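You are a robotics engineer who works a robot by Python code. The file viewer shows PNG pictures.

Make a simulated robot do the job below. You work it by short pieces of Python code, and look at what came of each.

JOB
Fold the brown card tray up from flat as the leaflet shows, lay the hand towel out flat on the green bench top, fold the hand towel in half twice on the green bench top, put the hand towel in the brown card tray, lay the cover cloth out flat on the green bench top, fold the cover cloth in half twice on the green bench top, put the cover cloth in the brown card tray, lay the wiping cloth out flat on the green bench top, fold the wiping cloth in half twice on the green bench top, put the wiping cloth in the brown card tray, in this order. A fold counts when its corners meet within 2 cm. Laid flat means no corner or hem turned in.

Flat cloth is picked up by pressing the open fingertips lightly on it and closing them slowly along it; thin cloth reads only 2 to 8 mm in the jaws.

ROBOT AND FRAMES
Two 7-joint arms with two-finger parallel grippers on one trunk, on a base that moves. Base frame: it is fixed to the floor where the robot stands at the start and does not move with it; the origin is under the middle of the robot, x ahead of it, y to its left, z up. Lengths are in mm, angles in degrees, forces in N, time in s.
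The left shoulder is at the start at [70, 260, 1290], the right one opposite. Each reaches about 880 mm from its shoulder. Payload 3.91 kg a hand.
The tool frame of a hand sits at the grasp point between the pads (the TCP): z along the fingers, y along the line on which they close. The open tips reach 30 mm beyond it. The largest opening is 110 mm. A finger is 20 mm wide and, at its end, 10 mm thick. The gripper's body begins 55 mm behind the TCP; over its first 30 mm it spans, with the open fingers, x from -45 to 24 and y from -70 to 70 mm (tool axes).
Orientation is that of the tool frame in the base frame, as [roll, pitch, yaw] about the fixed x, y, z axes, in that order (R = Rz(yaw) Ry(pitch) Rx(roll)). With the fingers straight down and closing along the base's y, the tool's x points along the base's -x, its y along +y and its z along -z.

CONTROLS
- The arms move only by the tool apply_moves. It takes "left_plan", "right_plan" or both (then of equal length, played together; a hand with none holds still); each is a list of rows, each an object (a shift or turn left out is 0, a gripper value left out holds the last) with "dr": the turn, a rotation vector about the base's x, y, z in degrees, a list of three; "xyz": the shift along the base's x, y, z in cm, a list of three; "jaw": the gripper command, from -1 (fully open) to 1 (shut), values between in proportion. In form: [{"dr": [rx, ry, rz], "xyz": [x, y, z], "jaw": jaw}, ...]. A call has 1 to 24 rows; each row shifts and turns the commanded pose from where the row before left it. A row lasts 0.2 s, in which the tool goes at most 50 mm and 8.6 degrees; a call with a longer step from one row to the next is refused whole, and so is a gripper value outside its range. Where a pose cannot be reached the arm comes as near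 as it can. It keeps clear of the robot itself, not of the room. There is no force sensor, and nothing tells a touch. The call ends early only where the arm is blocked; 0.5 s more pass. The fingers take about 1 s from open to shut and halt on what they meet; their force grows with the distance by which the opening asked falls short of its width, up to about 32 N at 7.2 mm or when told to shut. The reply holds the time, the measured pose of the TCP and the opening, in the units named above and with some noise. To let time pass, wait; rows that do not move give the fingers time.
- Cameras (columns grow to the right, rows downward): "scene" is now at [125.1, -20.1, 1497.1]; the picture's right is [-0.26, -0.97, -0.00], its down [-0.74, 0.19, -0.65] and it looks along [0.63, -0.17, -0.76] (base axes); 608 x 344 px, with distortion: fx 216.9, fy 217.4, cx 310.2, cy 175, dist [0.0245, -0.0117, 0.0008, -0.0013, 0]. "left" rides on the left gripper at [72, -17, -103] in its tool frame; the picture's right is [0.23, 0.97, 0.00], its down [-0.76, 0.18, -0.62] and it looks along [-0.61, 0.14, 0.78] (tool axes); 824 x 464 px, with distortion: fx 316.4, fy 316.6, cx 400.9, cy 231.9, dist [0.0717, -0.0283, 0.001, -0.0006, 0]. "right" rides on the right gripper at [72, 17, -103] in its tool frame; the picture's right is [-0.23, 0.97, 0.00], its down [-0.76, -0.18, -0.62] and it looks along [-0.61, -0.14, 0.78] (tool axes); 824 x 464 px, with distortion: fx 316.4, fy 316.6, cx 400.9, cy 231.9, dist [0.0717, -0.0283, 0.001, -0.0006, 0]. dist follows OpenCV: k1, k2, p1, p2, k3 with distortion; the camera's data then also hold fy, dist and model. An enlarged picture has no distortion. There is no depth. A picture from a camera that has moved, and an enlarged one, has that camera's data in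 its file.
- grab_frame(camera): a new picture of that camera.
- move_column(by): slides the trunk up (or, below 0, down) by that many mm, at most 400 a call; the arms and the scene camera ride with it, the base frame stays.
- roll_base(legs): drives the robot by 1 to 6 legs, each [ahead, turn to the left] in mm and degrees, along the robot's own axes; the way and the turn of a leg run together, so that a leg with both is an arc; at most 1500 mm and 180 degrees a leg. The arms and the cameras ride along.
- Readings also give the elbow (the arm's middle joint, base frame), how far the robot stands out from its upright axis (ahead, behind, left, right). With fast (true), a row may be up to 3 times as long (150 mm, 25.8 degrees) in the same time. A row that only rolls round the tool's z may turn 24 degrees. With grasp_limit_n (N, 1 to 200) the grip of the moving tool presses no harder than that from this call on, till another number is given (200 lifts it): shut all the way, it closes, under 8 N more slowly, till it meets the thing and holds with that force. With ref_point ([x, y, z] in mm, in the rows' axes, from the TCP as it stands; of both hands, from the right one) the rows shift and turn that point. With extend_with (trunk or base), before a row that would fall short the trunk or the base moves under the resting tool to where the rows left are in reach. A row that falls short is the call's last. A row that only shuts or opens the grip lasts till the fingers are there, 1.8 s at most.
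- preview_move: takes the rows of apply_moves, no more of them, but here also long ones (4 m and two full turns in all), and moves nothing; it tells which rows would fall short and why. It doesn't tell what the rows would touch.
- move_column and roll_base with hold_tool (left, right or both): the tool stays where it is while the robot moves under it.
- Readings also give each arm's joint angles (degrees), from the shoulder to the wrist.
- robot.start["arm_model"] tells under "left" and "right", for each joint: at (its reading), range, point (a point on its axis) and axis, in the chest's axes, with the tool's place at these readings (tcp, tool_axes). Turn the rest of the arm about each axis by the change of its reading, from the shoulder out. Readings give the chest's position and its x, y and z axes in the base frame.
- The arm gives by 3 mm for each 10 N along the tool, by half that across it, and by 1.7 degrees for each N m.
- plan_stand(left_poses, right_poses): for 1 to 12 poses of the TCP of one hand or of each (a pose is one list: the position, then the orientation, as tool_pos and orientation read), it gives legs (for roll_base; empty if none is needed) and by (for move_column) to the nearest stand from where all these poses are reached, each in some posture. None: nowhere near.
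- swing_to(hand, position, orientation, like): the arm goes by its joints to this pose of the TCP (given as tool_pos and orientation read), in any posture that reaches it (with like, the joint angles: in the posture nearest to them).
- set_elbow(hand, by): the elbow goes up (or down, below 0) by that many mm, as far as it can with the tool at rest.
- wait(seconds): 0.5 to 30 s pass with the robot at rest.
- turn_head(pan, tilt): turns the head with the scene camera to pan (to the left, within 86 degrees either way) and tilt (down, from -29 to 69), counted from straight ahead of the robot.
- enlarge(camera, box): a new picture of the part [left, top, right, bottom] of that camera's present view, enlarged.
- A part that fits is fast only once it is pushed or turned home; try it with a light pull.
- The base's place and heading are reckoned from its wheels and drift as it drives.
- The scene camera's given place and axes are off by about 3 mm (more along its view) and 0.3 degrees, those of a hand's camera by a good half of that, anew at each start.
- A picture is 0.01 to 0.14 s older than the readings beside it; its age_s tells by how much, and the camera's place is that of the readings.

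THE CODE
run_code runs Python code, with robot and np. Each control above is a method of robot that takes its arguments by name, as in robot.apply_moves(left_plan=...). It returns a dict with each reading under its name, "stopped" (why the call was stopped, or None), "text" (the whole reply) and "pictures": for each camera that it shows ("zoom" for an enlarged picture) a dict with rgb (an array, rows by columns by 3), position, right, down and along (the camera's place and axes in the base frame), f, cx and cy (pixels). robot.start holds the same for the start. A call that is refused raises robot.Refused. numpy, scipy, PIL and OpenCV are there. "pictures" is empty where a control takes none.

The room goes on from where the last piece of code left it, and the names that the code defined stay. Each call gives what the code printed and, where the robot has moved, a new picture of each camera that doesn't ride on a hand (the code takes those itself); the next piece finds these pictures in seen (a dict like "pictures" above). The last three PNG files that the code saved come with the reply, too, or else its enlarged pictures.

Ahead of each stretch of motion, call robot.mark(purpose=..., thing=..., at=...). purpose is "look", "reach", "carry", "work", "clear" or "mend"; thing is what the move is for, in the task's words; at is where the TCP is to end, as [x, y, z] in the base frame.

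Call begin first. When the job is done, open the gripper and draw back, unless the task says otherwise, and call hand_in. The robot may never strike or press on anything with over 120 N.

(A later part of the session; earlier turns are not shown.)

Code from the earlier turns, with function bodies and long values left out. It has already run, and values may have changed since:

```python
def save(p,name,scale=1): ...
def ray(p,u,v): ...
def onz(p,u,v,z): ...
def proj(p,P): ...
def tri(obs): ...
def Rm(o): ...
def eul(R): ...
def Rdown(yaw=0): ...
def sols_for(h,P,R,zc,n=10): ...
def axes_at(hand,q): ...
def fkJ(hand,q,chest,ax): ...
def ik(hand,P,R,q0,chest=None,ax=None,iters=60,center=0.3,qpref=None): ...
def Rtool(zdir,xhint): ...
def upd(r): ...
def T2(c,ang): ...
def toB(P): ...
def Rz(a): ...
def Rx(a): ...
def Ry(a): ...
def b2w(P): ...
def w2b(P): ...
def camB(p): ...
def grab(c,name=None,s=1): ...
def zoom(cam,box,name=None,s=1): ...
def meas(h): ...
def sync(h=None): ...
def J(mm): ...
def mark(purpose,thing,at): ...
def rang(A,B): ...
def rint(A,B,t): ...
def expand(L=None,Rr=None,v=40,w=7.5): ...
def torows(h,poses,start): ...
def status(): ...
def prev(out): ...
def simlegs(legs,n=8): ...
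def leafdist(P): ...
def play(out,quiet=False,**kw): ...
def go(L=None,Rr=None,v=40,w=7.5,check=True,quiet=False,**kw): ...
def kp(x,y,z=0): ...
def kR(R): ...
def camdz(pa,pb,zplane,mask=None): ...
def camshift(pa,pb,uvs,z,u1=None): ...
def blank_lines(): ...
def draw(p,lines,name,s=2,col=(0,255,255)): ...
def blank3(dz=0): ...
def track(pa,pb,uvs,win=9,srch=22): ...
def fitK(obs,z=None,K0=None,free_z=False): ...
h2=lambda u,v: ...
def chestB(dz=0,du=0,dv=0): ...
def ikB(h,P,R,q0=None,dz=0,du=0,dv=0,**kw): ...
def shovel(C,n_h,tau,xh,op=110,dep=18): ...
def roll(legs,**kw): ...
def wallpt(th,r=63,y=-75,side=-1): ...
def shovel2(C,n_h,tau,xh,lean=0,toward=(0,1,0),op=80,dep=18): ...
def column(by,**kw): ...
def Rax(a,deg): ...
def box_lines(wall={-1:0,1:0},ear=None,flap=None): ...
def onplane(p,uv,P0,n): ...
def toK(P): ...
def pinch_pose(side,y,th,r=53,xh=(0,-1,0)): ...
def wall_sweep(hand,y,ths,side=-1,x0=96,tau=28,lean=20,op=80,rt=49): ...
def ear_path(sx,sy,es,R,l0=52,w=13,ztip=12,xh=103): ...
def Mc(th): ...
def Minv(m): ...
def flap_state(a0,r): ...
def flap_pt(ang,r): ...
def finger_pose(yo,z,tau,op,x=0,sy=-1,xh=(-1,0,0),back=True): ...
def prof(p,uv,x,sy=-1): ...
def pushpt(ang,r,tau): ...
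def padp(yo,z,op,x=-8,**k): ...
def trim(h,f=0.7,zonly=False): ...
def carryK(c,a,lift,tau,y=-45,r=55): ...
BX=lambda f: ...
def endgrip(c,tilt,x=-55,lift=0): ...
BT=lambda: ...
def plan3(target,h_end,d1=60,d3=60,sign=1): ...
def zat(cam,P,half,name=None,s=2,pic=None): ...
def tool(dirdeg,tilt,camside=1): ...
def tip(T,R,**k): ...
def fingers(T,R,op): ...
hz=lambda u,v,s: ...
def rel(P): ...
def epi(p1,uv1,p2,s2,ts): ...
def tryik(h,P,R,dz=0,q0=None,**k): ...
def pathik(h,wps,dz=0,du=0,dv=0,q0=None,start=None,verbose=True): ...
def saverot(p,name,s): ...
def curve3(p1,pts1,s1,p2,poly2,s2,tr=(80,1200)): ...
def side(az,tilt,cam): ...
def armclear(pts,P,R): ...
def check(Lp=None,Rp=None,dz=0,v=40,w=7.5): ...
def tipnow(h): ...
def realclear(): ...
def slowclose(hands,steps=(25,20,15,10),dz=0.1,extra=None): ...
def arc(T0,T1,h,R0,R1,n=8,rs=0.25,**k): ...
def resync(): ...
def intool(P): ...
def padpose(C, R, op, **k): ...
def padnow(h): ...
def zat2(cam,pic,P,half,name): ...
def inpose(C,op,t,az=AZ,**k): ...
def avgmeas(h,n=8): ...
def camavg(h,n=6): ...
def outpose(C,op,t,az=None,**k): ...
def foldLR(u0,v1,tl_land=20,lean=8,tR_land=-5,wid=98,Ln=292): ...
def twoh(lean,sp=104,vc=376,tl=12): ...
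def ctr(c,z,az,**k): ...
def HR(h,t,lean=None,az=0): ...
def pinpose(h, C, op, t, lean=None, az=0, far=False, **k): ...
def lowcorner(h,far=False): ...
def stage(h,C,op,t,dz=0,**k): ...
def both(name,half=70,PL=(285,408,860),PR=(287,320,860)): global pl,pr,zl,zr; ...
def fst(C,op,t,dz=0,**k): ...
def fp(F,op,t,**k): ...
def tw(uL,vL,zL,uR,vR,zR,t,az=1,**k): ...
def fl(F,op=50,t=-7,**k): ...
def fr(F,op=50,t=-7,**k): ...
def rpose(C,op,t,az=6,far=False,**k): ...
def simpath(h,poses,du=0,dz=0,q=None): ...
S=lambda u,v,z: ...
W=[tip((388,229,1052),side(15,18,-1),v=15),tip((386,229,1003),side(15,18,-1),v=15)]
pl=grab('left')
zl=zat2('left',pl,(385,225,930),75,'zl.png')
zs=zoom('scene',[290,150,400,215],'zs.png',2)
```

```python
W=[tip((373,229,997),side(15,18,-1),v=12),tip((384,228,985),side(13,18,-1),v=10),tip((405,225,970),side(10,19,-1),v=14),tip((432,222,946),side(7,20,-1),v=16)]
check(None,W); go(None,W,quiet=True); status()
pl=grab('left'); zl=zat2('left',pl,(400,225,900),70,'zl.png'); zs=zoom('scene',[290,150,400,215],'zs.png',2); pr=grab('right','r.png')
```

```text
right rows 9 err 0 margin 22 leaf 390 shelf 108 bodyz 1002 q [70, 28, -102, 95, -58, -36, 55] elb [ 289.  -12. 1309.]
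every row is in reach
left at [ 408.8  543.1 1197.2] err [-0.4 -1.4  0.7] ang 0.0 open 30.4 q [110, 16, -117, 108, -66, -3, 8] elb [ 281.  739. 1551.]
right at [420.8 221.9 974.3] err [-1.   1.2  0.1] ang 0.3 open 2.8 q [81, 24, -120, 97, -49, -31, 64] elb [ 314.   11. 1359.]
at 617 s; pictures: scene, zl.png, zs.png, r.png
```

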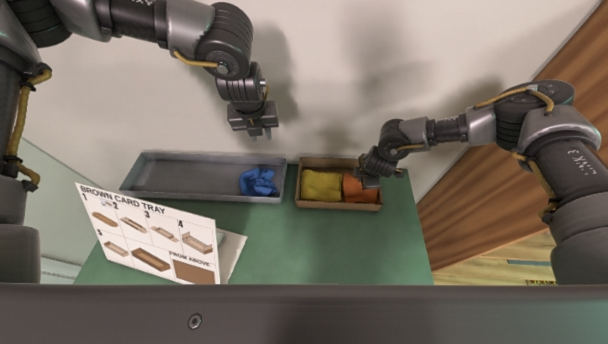

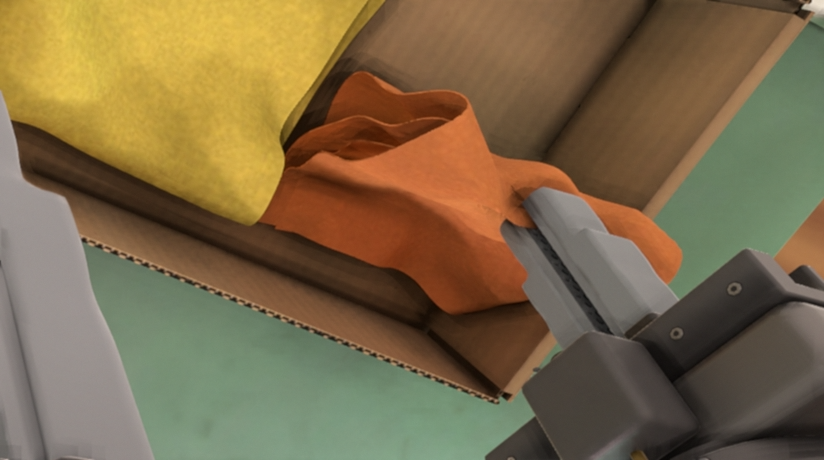

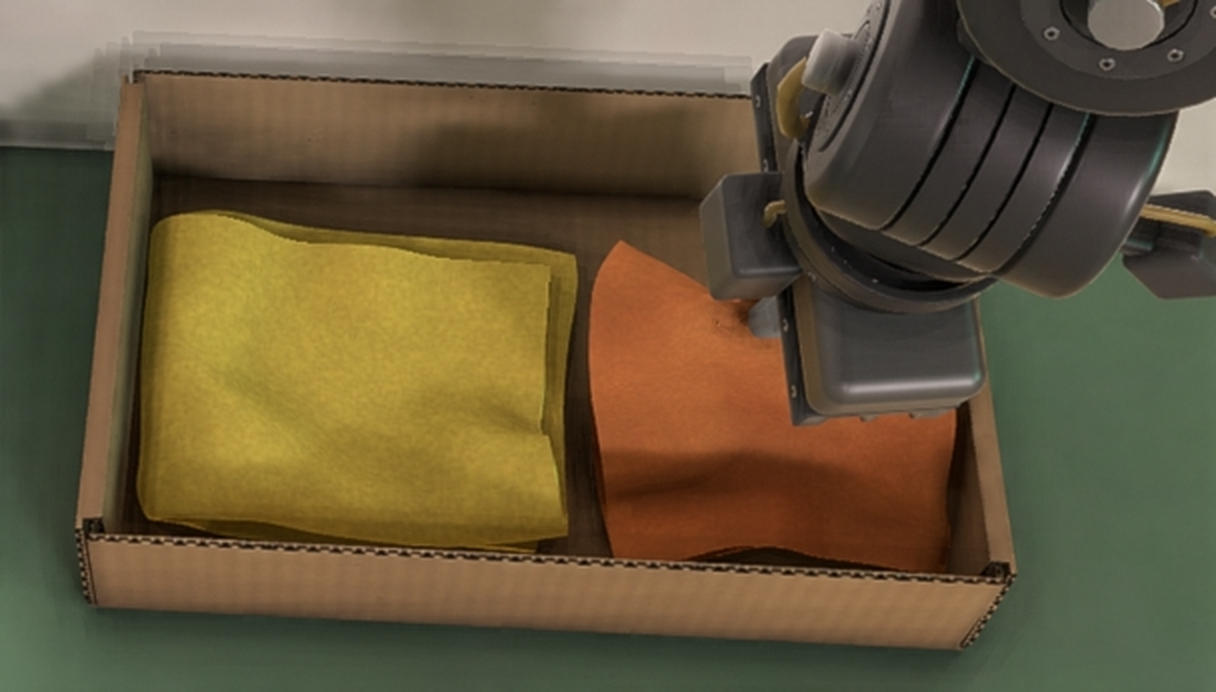

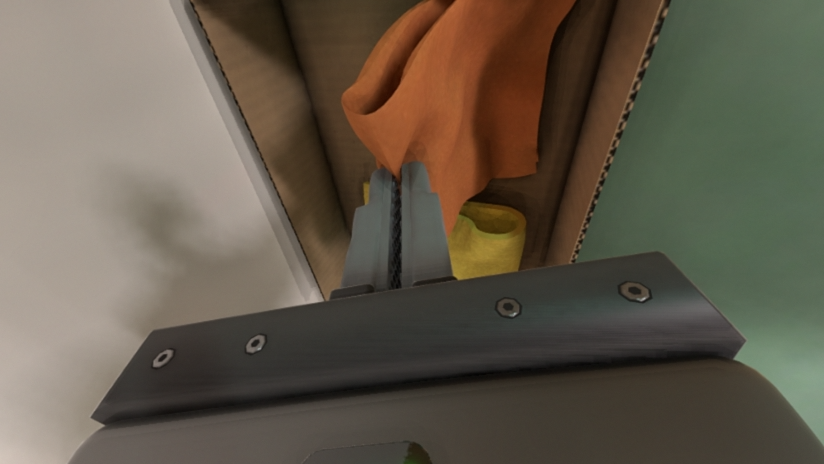

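```python
W=[tip((468,219,912),side(3,21,-1),v=18),tip((494,217,877),side(0,21,-1),v=14),tip((502,216,862),side(0,20,-1),v=10)]
check(None,W); go(None,W,quiet=True); status()
pl=grab('left'); zl=zat2('left',pl,(450,235,870),65,'zl.png'); zs=zoom('scene',[290,150,400,215],'zs.png',2); pr=grab('right','r.png')
```

```text
right rows 9 err 0 margin 32 leaf 414 shelf 131 bodyz 918 q [60, 20, -94, 64, -47, -32, 35] elb [ 276.   38. 1245.]
every row is in reach
left at [ 408.6  543.1 1197.3] err [-0.6 -1.4  0.8] ang 0.0 open 30.4 q [110, 16, -117, 108, -66, -3, 8] elb [ 281.  739. 1551.]
right at [491.2 214.7 892. ] err [-0.6 -1.3  1.8] ang 0.2 open 2.8 q [71, 16, -120, 66, -39, -20, 54] elb [ 305.   65. 1294.]
at 620 s; pictures: scene, zl.png, zs.png, r.png
```

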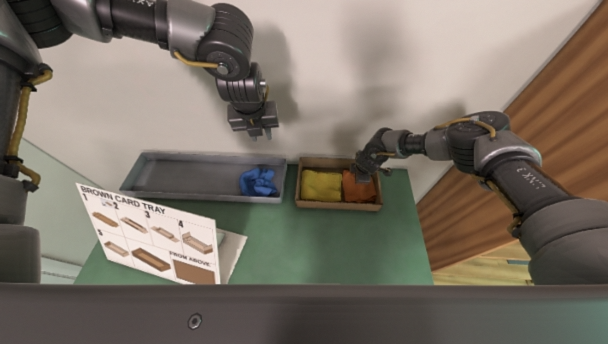

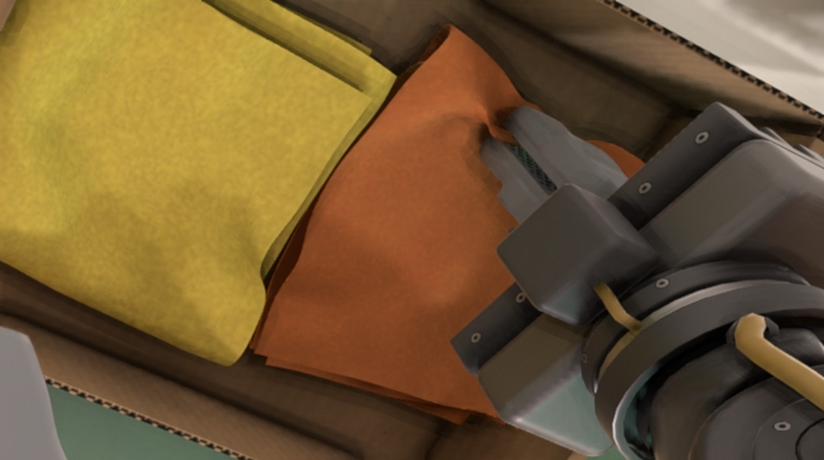

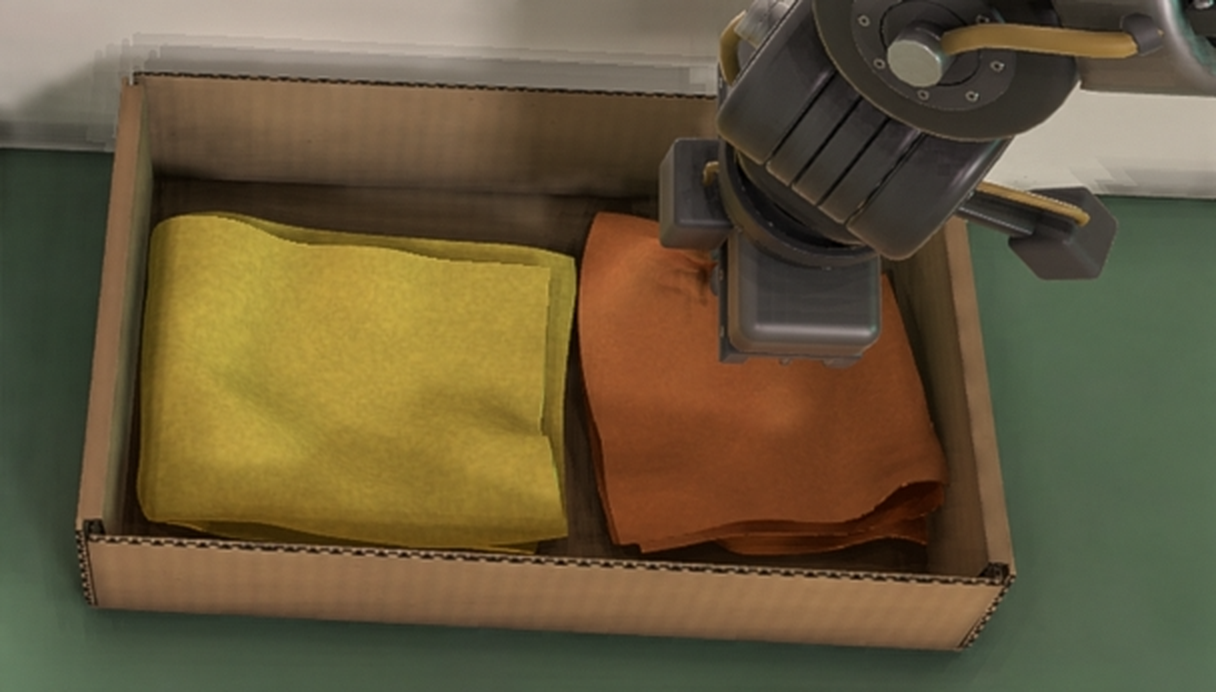

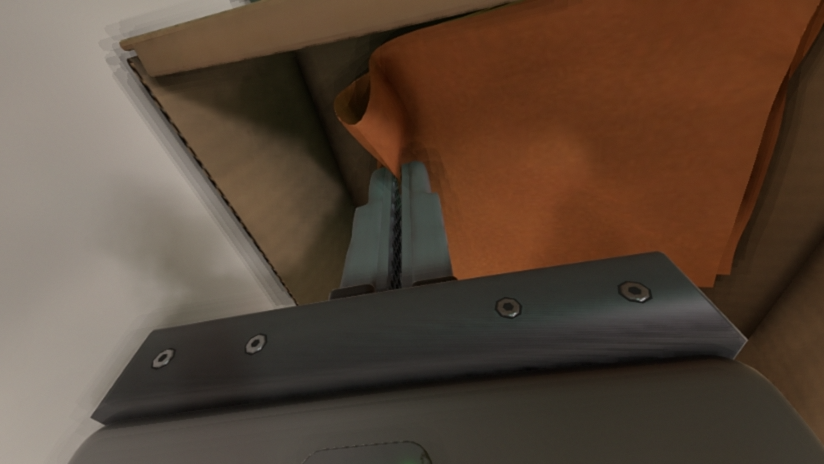

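```python
mark('clear','cover cloth',(440,214,940))
Cn=np.array([499.5,217,861.0])
W=[rpose(Cn,10,20,az=0),rpose(Cn,18,20,az=0),rpose(Cn+[-1,0,0],26,20,az=0),rpose(Cn+[-3,0,14],26,20,az=0,v=14),rpose(Cn+[-25,0,42],26,18,az=0,v=22)]
check(None,W); go(None,W,quiet=True); status()
pl=grab('left'); zl=zat2('left',pl,(450,225,870),65,'zl.png'); zs=zoom('scene',[290,150,400,215],'zs.png',2); pr=grab('right','r.png')
```

```text
right rows 7 err 0 margin 28 leaf 434 shelf 146 bodyz 919 q [64, 23, -94, 74, -56, -32, 45] elb [ 286.   22. 1274.]
every row is in reach
left at [ 408.7  543.1 1197.2] err [-0.5 -1.4  0.7] ang 0.0 open 30.4 q [111, 16, -117, 108, -66, -2, 8] elb [ 283.  741. 1548.]
right at [477.1 216.6 936.4] err [-0.5 -0.4  0.9] ang 0.2 open 25.9 q [77, 19, -119, 77, -46, -21, 60] elb [ 314.   45. 1331.]
at 621 s; pictures: scene, zl.png, zs.png, r.png
```

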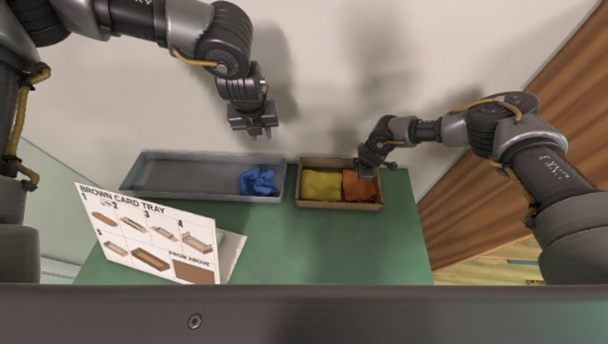

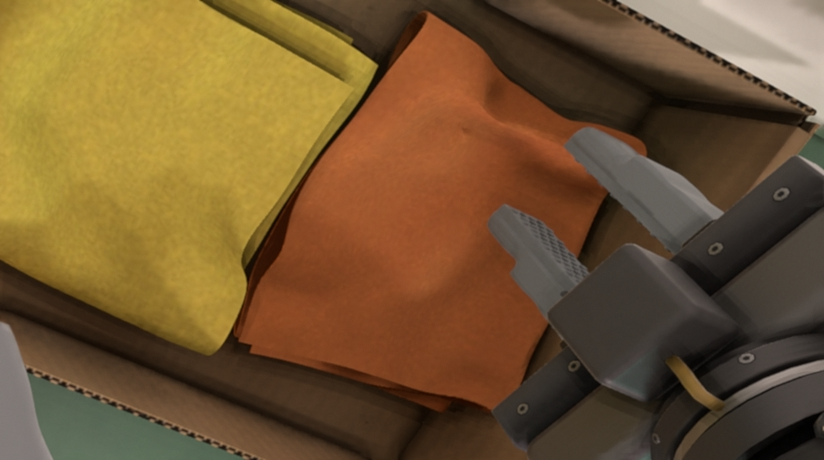

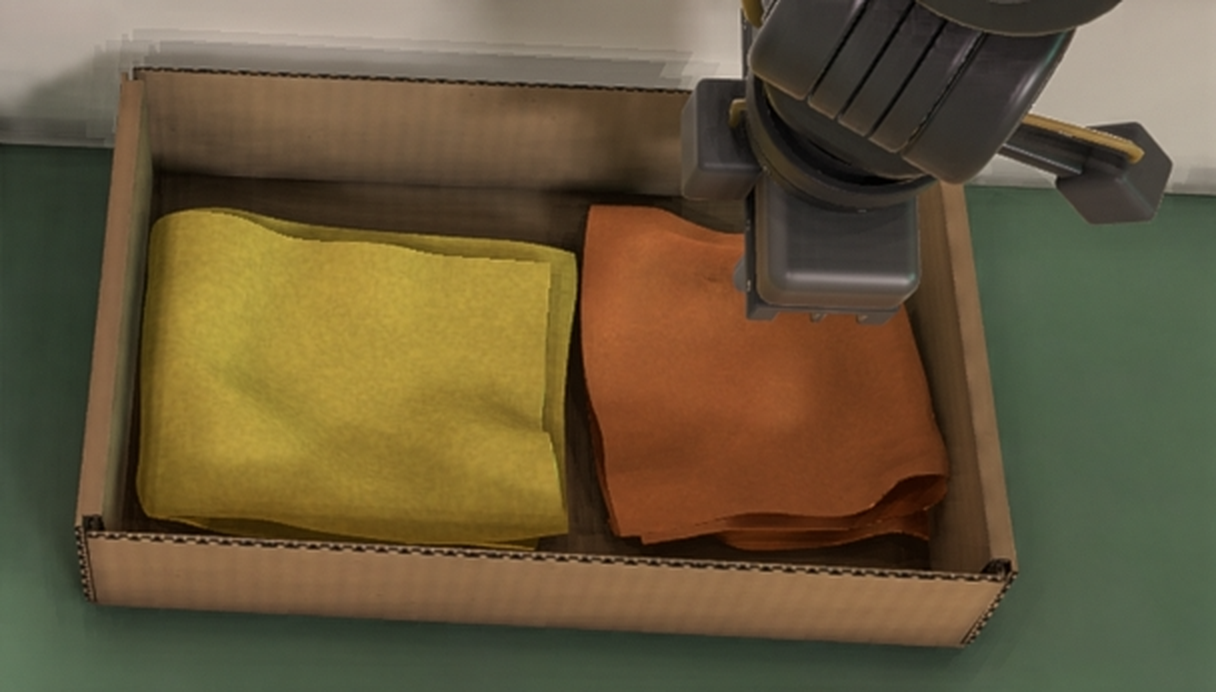

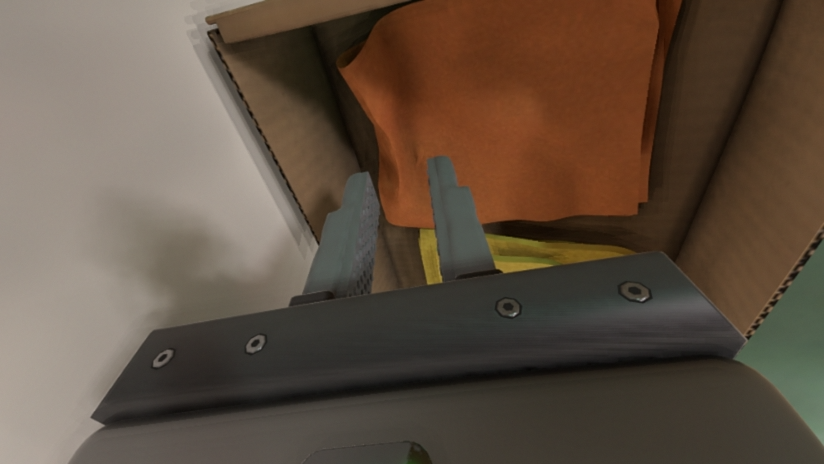

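```python
mark('work','cover cloth in tray',(425,215,887))
Cn=np.array([415,200,857.0])
W=[rpose(Cn+[5,2,32],26,6,az=0,v=25),rpose(Cn,26,4,az=0,v=10),rpose(Cn+[0,11,0],26,4,az=0,v=5),rpose(Cn+[0,11,25],26,4,az=0,v=13),rpose(Cn+[-10,14,115],26,10,az=0,v=35)]
check(None,W); go(None,W,quiet=True); status()
pl=grab('left','l.png'); zl=zat2('left',pl,(450,225,870),65,'zl.png'); zs=zoom('scene',[290,150,400,215],'zs.png',2)
```

```text
right rows 15 err 0 margin 13 leaf 399 shelf 122 bodyz 938 q [74, 27, -98, 94, -71, -24, 67] elb [ 300.   -2. 1331.]
every row is in reach
left at [ 408.7  543.2 1197.2] err [-0.5 -1.3  0.7] ang 0.0 open 30.4 q [111, 16, -117, 108, -66, -2, 8] elb [ 283.  741. 1548.]
right at [ 411.4  212.3 1004.3] err [-1.2 -1.7  0.5] ang 0.4 open 25.9 q [84, 24, -115, 97, -60, -18, 73] elb [ 312.   10. 1374.]
at 625 s; pictures: scene, l.png, zl.png, zs.png
```

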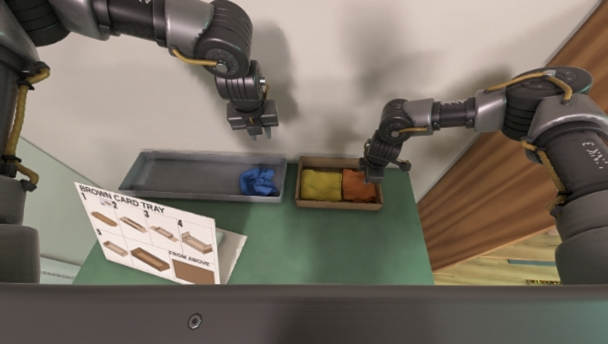

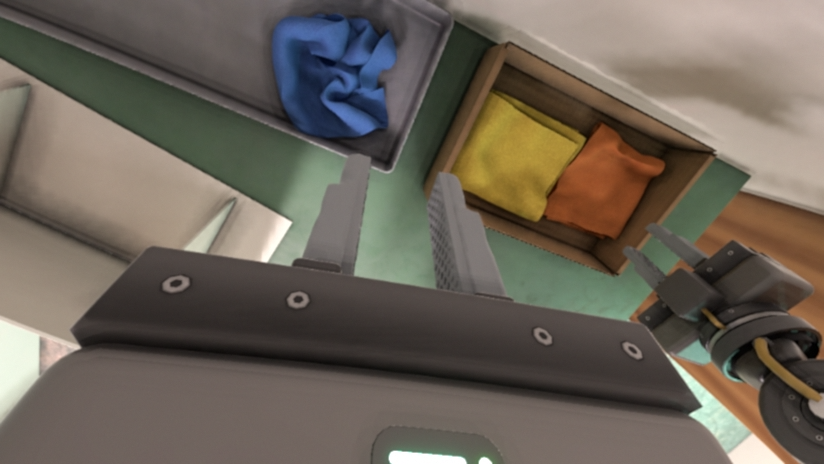

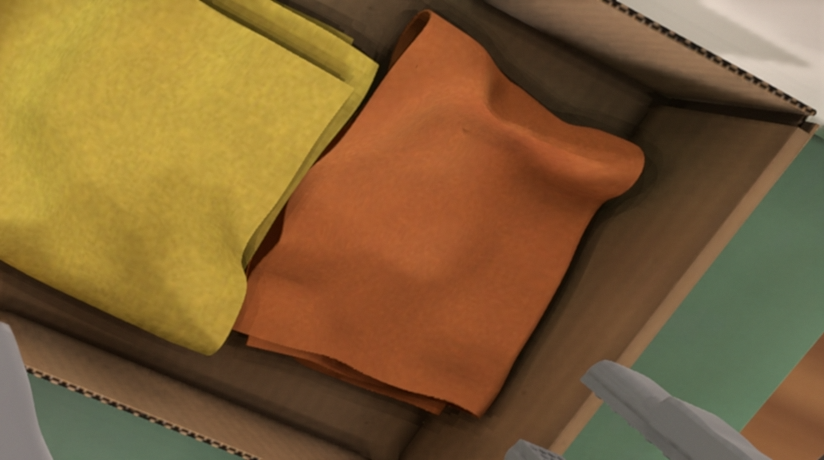

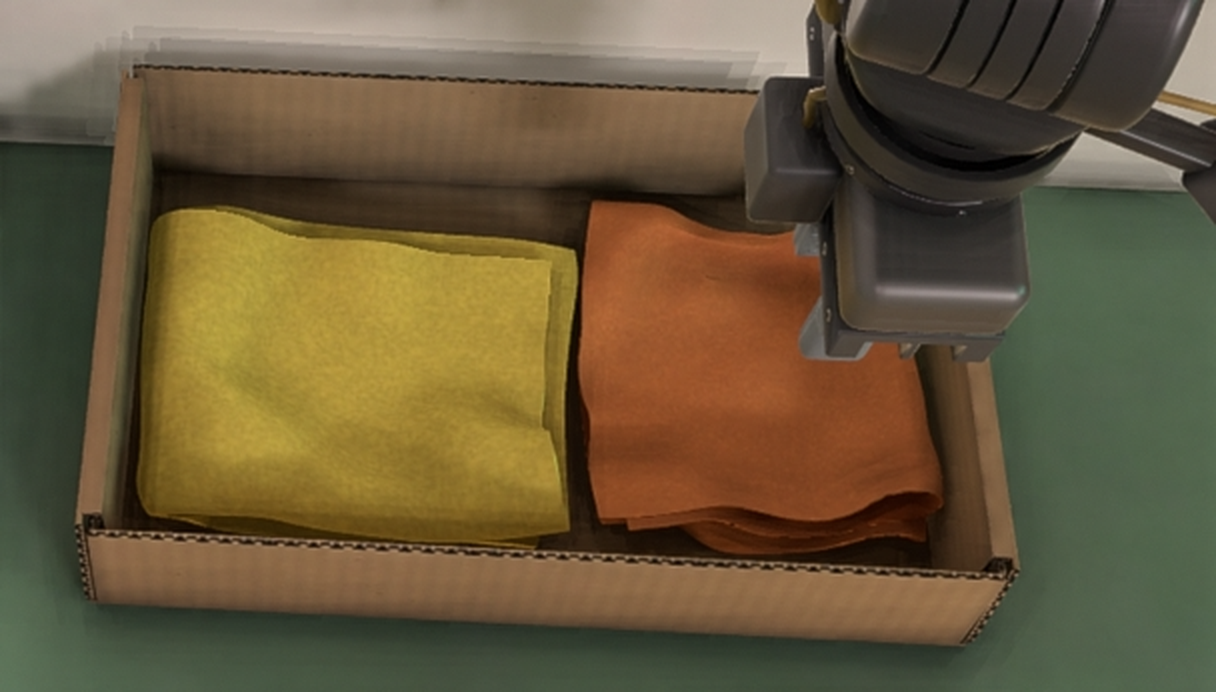

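```python
pl=grab('left'); zl=zoom('left',[255,0,425,150],'zl.png'); zs=zoom('scene',[228,158,292,204],'zs.png',2)
zl2=zoom('left',[335,70,415,145],'zl2.png')
```

```text
at 625 s; pictures: zl.png, zs.png, zl2.png
```

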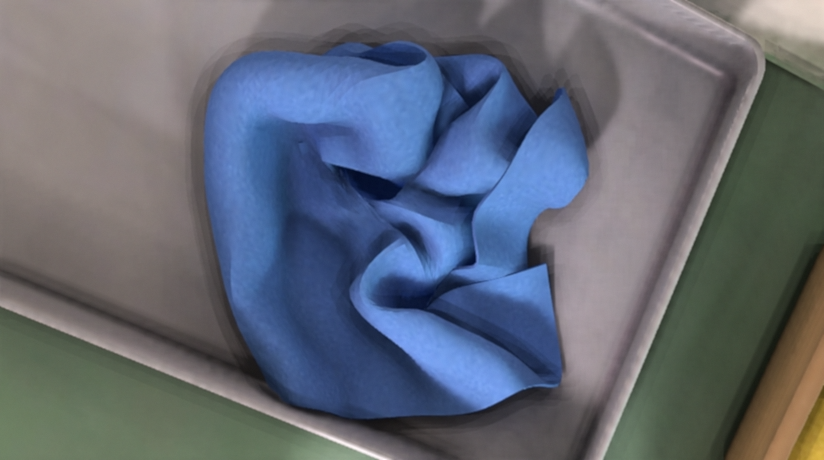

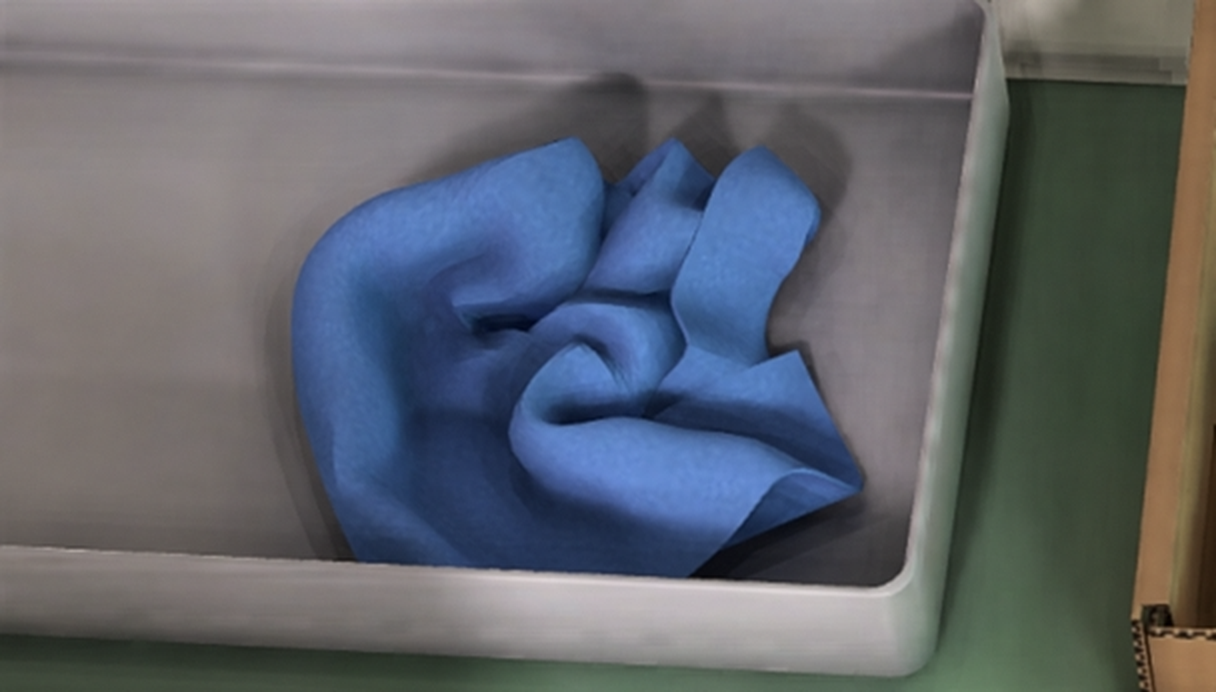

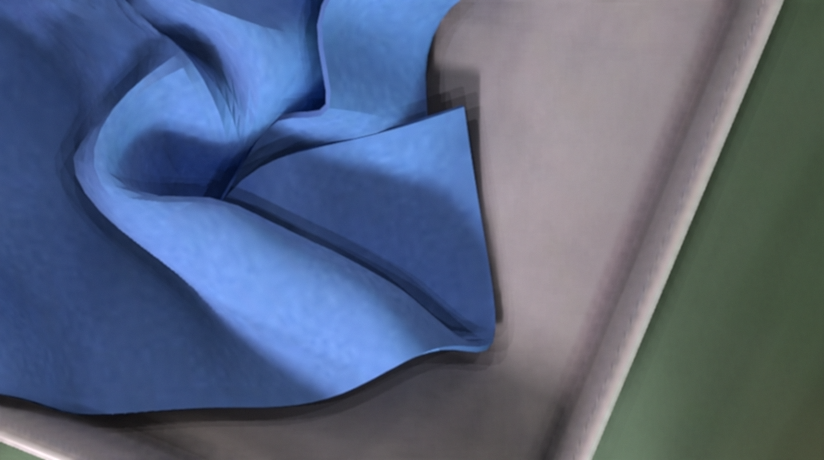

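```python
H2=lambda u,v:hz(u,v,2)
A,_r=tri([(zl2,465,107),(zs,*H2(798,350))]); print('A',A.round(1),_r)
print('hem1 end',tri([(zl2,494,338),(zs,*H2(862,486))]),'hem2 end',tri([(zl2,226,197),(zs,*H2(650,416))]))
print('hem2');_=curve3(zl2,[(420,120),(370,135),(310,149),(260,171)],1,zs,[(798,350),(750,367),(710,385),(675,397),(650,416)],2,tr=(250,520))
print('ridge');_=curve3(zl2,[(280,222),(350,258),(410,296),(460,340)],1,zs,[(650,418),(700,432),(750,438),(800,464),(860,487)],2,tr=(250,520))
print('B?',tri([(zl,561,88),(zs,*H2(762,146))]),'peak',tri([(zl,588,175),(zs,*H2(820,212))]))
print('bin floor',onz(zl2,600,200,854).round(1),'rim right',onz(zl2,700,190,912).round(1),onz(zs,*H2(935,400),914).round(1),'rim near',onz(zs,*H2(700,580),914).round(1))
```

```text
A [453.1 563.6 862.4] [1.9, 1.9]
hem1 end (array([412.9, 541.1, 860.3]), [1.8, 1.8]) hem2 end (array([419.9, 598.9, 880.4]), [5.1, 5.1])
hem2
(420, 120) [446.5 573.  864.8] 0.3
(370, 135) [439.9 581.5 867. ] 0.1
(310, 149) [432.8 591.8 869.6] 0.2
(260, 171) [425.1 599.6 871.9] 6.6
ridge
(280, 222) [418.3 592.  883.9] 0.2
(350, 258) [417.  576.9 879.5] 0.1
(410, 296) [414.7 562.9 878.1] 0.3
(460, 340) [410.2 550.  874.4] 0.2
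B? (array([511.3, 580.4, 875.1]), [2.3, 2.3]) peak (array([488.4, 560.4, 877.6]), [2.0, 2.0])
bin floor [446.7 531.8 854. ] rim right [455.8 519.8 912. ] [409.7 513.6 914. ] rim near [356.5 564.9 914. ]
at 625 s; pictures: none, as the robot has not moved
```

```python
print(status())
```

```text
left at [ 408.7  543.2 1197.2] err [-0.5 -1.3  0.7] ang 0.0 open 30.4 q [111, 16, -117, 108, -66, -2, 8] elb [ 283.  741. 1548.]
right at [ 411.4  212.3 1004.3] err [-1.2 -1.7  0.5] ang 0.4 open 25.9 q [84, 24, -115, 97, -60, -18, 73] elb [ 312.   10. 1374.]
None
at 625 s; pictures: none, as the robot has not moved
```

```python
ps=grab('scene','s.png',2)
pl0=grab('left','l.png',1.5)
zl0=zat2('left',pl0,(453,570,862),90,'zl.png')
print(pl0['position'])
```

```text
Traceback (most recent call last):
  File "code304", line 4, in <module>
    zl0=zat2('left',pl0,(453,570,862),90,'zl.png')
  File "code209", line 10, in zat2
    c=proj(pic,np.array([P],float))[0]; return zoom(cam,[c[0]-half*1.78,c[1]-half,c[0]+half*1.78,c[1]+half],name)
                                               ~~~~^^^^^^^^^^^^^^^^^^^^^^^^^^^^^^^^^^^^^^^^^^^^^^^^^^^^^^^^^^^^^^
  File "code17", line 18, in zoom
    z=camB(robot.enlarge(camera=cam,box=[int(round(b)) for b in box])['pictures']['zoom'])
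           ~~~~~~~~~~~~~^^^^^^^^^^^^^^^^^^^^^^^^^^^^^^^^^^^^^^^^^^^^^
Refused: -4 is not a number from 0 to 464
at 625 s; pictures: s.png, l.png
```

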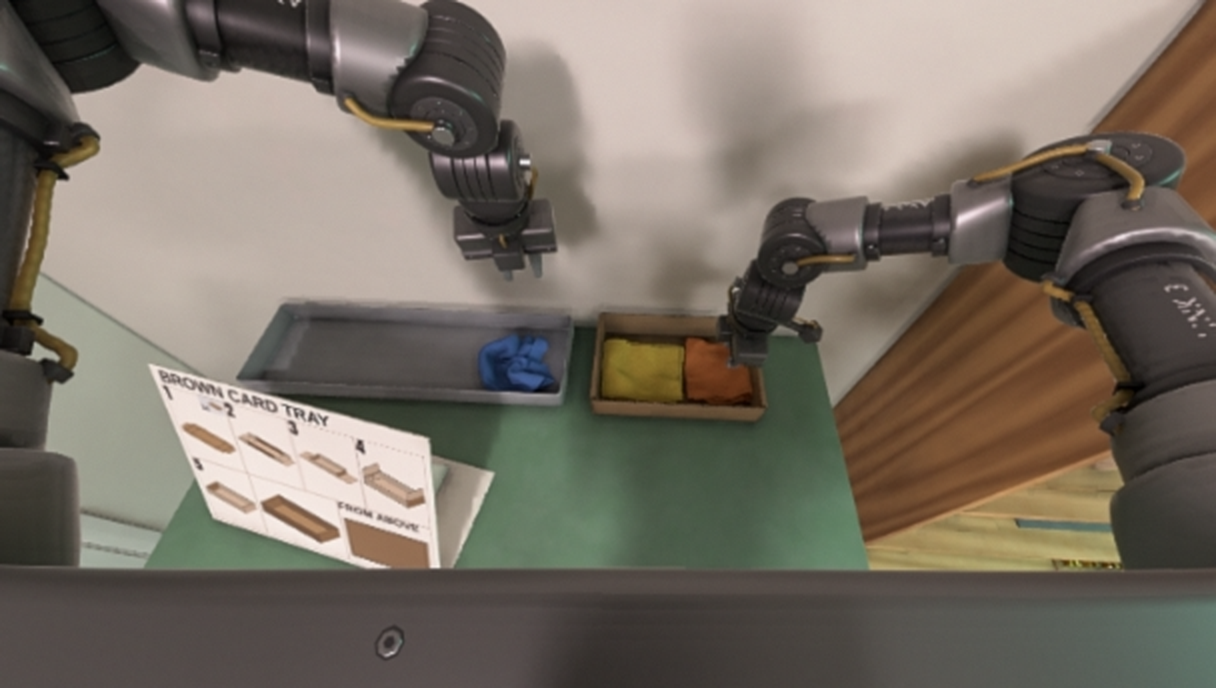

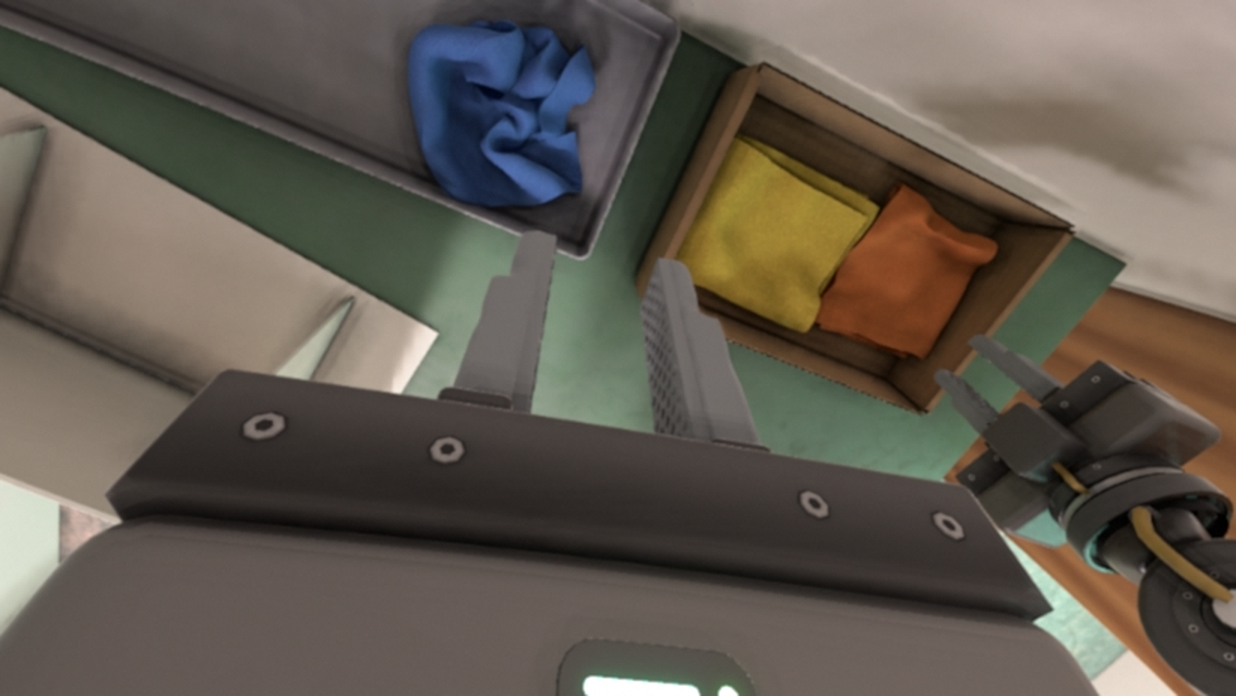

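```python
zl0=zoom('left',[250,0,463,150],'zl.png',1.6)
pr0=grab('right','r.png',1)
print(zl0['rgb'].shape, proj(zl0,[(453,564,862),(413,541,860),(433,592,870)])*1.6)
c=proj(pr0,[(453,570,862)])[0]; print(c)
zs=zoom('scene',[220,150,300,205],'zs.png',1.6)
```

```text
(460, 824, 3) [[796.5 421.8]
 [821.2 607.9]
 [664.9 454.6]]
[446.  353.7]
at 625 s; pictures: zl.png, r.png, zs.png
```

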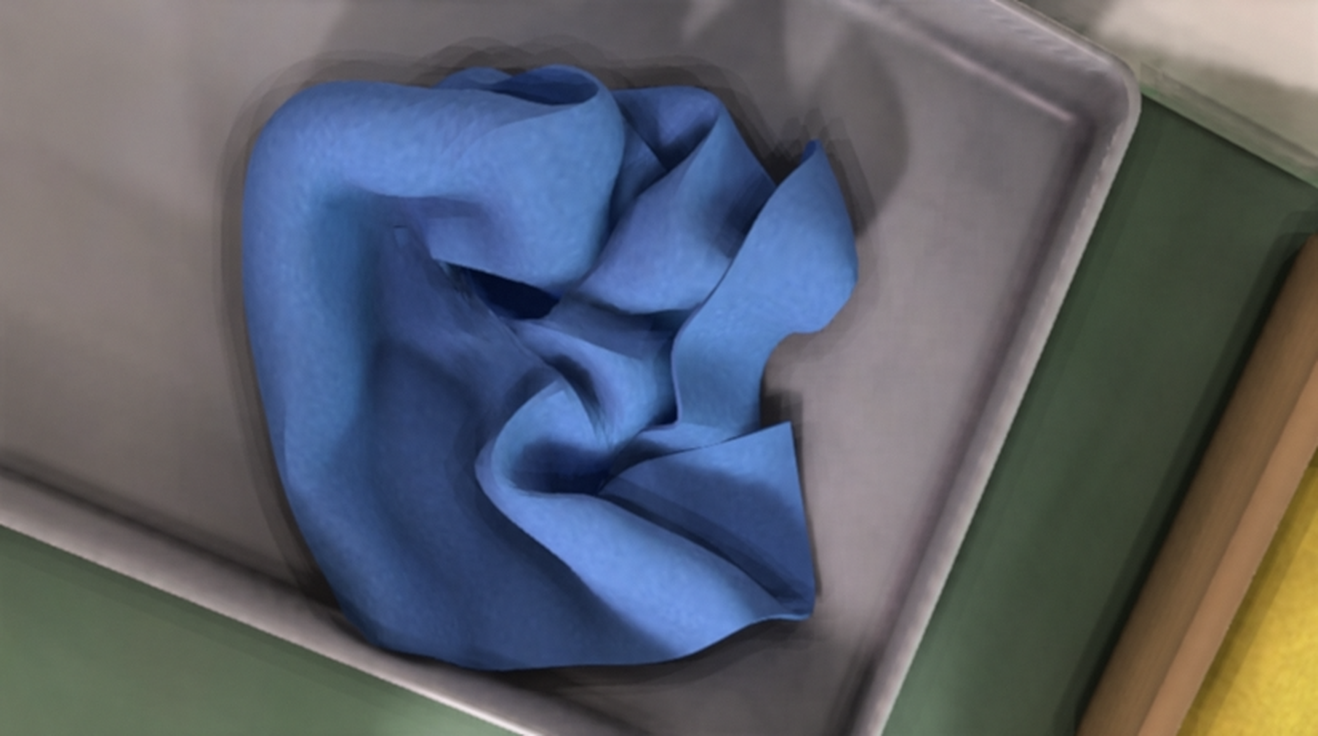

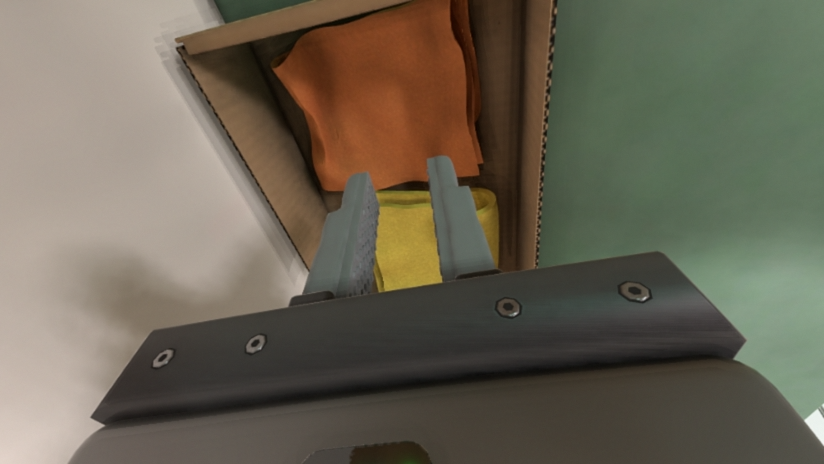

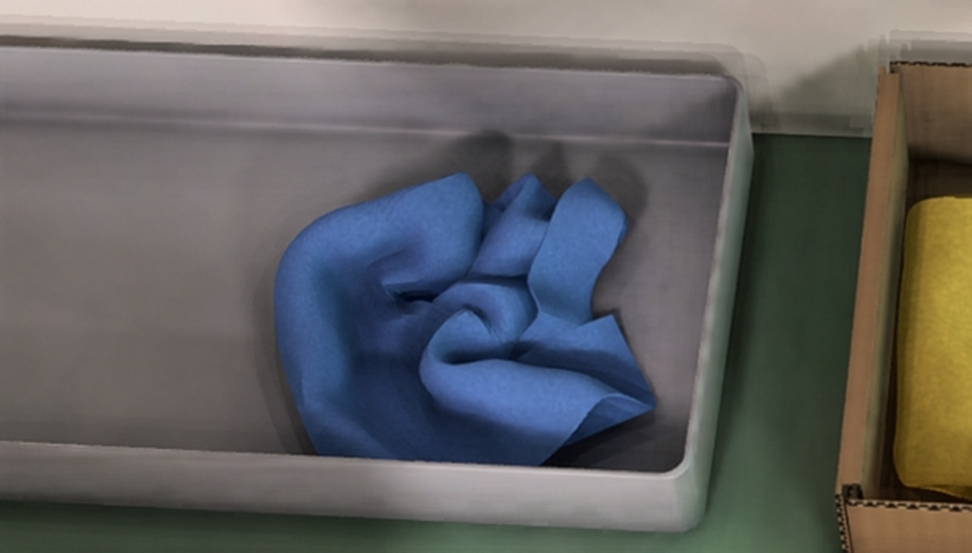

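```python
A=np.array([453,564,862.]); e1=np.array([-0.867,-0.498,0]); nn=np.array([-0.498,0.867,0])
Rk=tool(30,4)
T0=A+12*e1+9*nn; T0[2]=925
Lp=[tip(T0,Rk,j=J(28))]
check(Lp,None)
```

```text
left rows 7 err 0 margin 18 leaf 158 shelf 669 bodyz 1007 q [77, 13, -112, 70, -62, -8, -4] elb [ 295.  718. 1332.]
every row is in reach
at 625 s; pictures: scene
```

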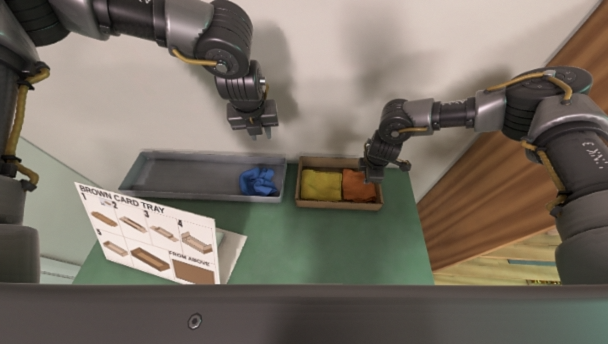

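```python
mark('reach','wiping cloth',(437,565,887))
T0[2]=908
go([tip(T0,Rk,j=J(28))],None)
pl1=grab('left','l.png',1.5)
zl1=zat2('left',pl1,(440,570,862),75,'zl.png')
save(zl1,'zl.png',1.6)
```

```text
left at [434.8 568.1 936.1] err [-1.5  3.4 -1.8] ang 0.4 open 28.3 q [78, 11, -122, 69, -54, -3, -1] elb [ 295.  708. 1340.]
right at [ 411.3  212.  1004.1] err [-1.3 -2.   0.3] ang 0.3 open 25.9 q [84, 24, -116, 96, -59, -18, 73] elb [ 316.    9. 1377.]
at 627 s; pictures: scene, l.png, zl.png
```

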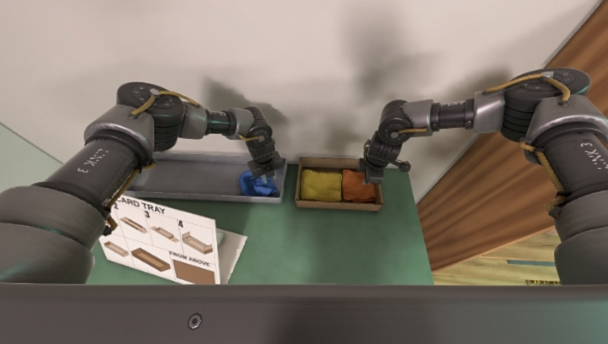

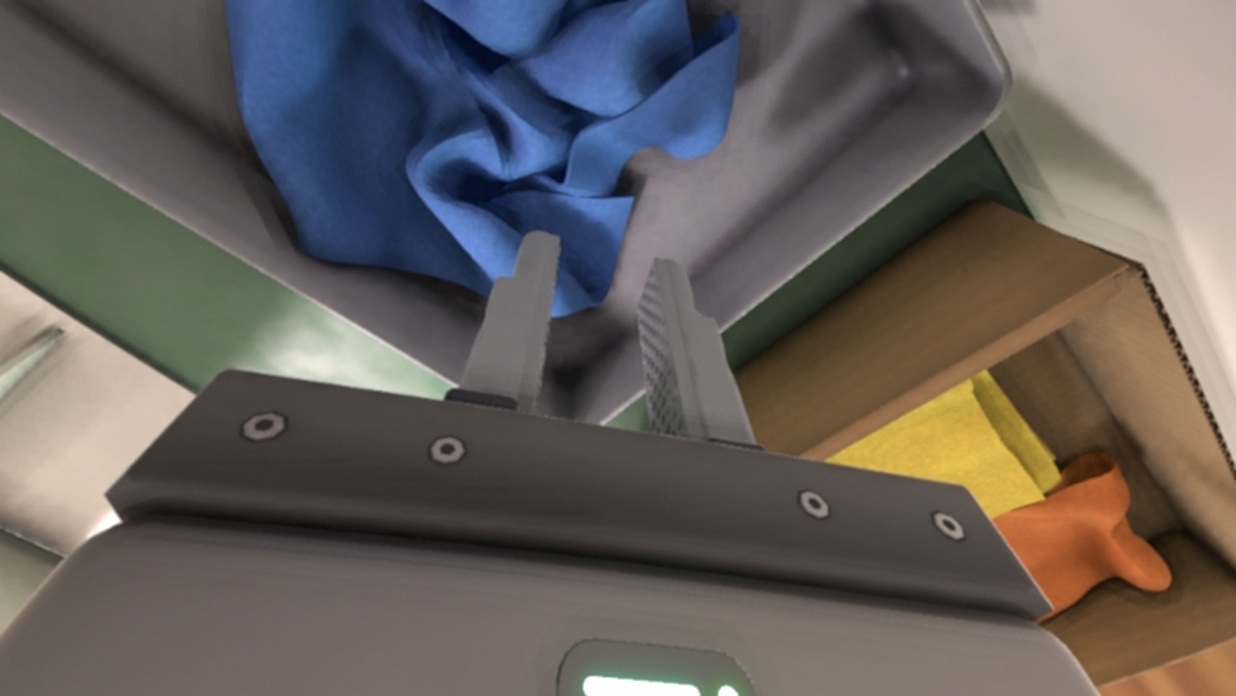

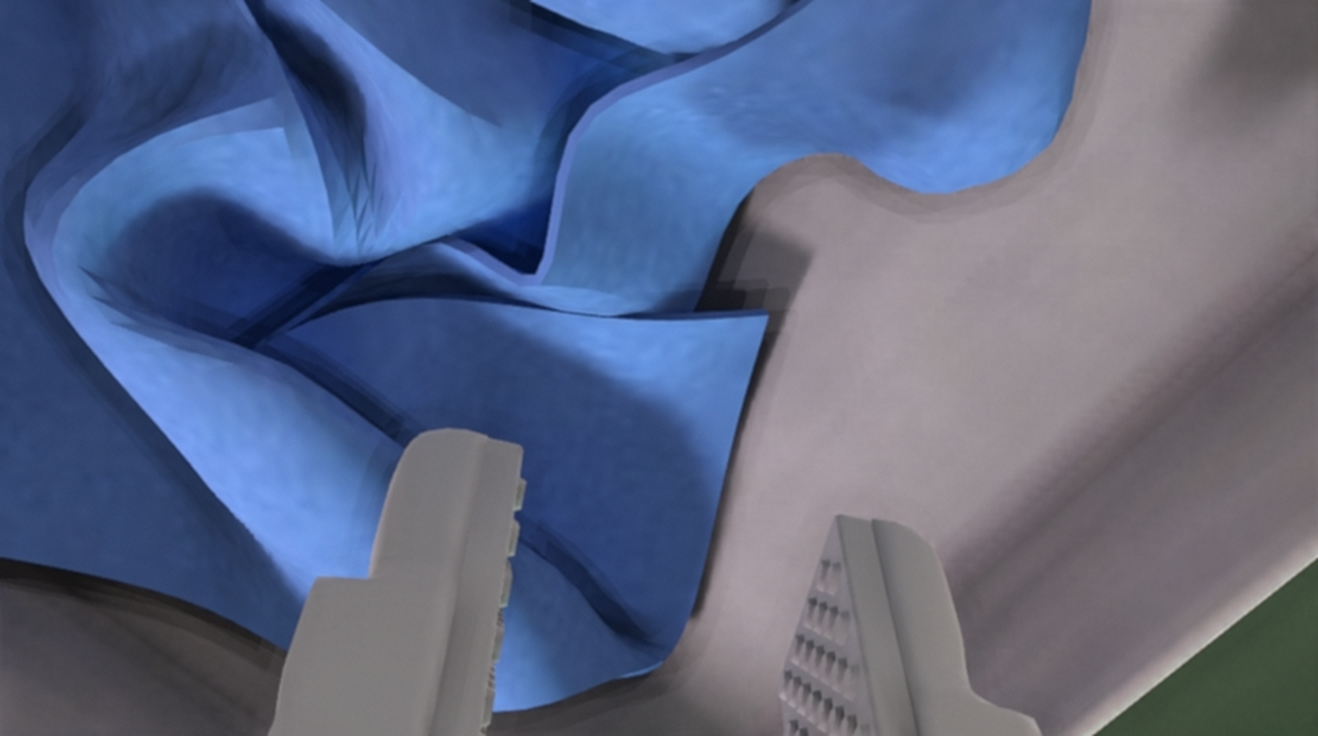

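```python
X,e=tri([(zl0,*hz(791,423,1.6)),(zl1,*hz(767,316,1.6))]); print(X.round(1),e)
X2,e=tri([(zl0,*hz(600,492,1.6)),(zl1,*hz(255,345,1.6))]); print(X2.round(1),e)
X3,e=tri([(zl0,*hz(813,605,1.6)),(zl1,*hz(675,650,1.6))]); print(X3.round(1),e)
X4,e=tri([(zl0,*hz(678,420,1.6)),(zl1,*hz(537,278,1.6))]); print(X4.round(1),e)
for q in [(697,310),(720,250),(760,190)]: print(onz(zl1,*hz(*q,1.6),857).round(1))
A=X.copy()
Tt=A+13*e1+10*nn; Tt[2]=858
draw(zl1,fingers(Tt,Rk,28),'d1.png',1.6); draw(zl0,fingers(Tt,Rk,28),'d0.png',1.6)
```

```text
[452.4 565.2 862.4] [0.3, 0.3]
[418.4 605.5 881.1] [2.1, 2.1]
[413.3 543.4 862.9] [0.3, 0.3]
[442.4 590.7 881.3] [0.6, 0.6]
[446.6 570.2 857. ]
[453.5 573.  857. ]
[461.3 574.3 857. ]
at 627 s; pictures: d1.png, d0.png
```

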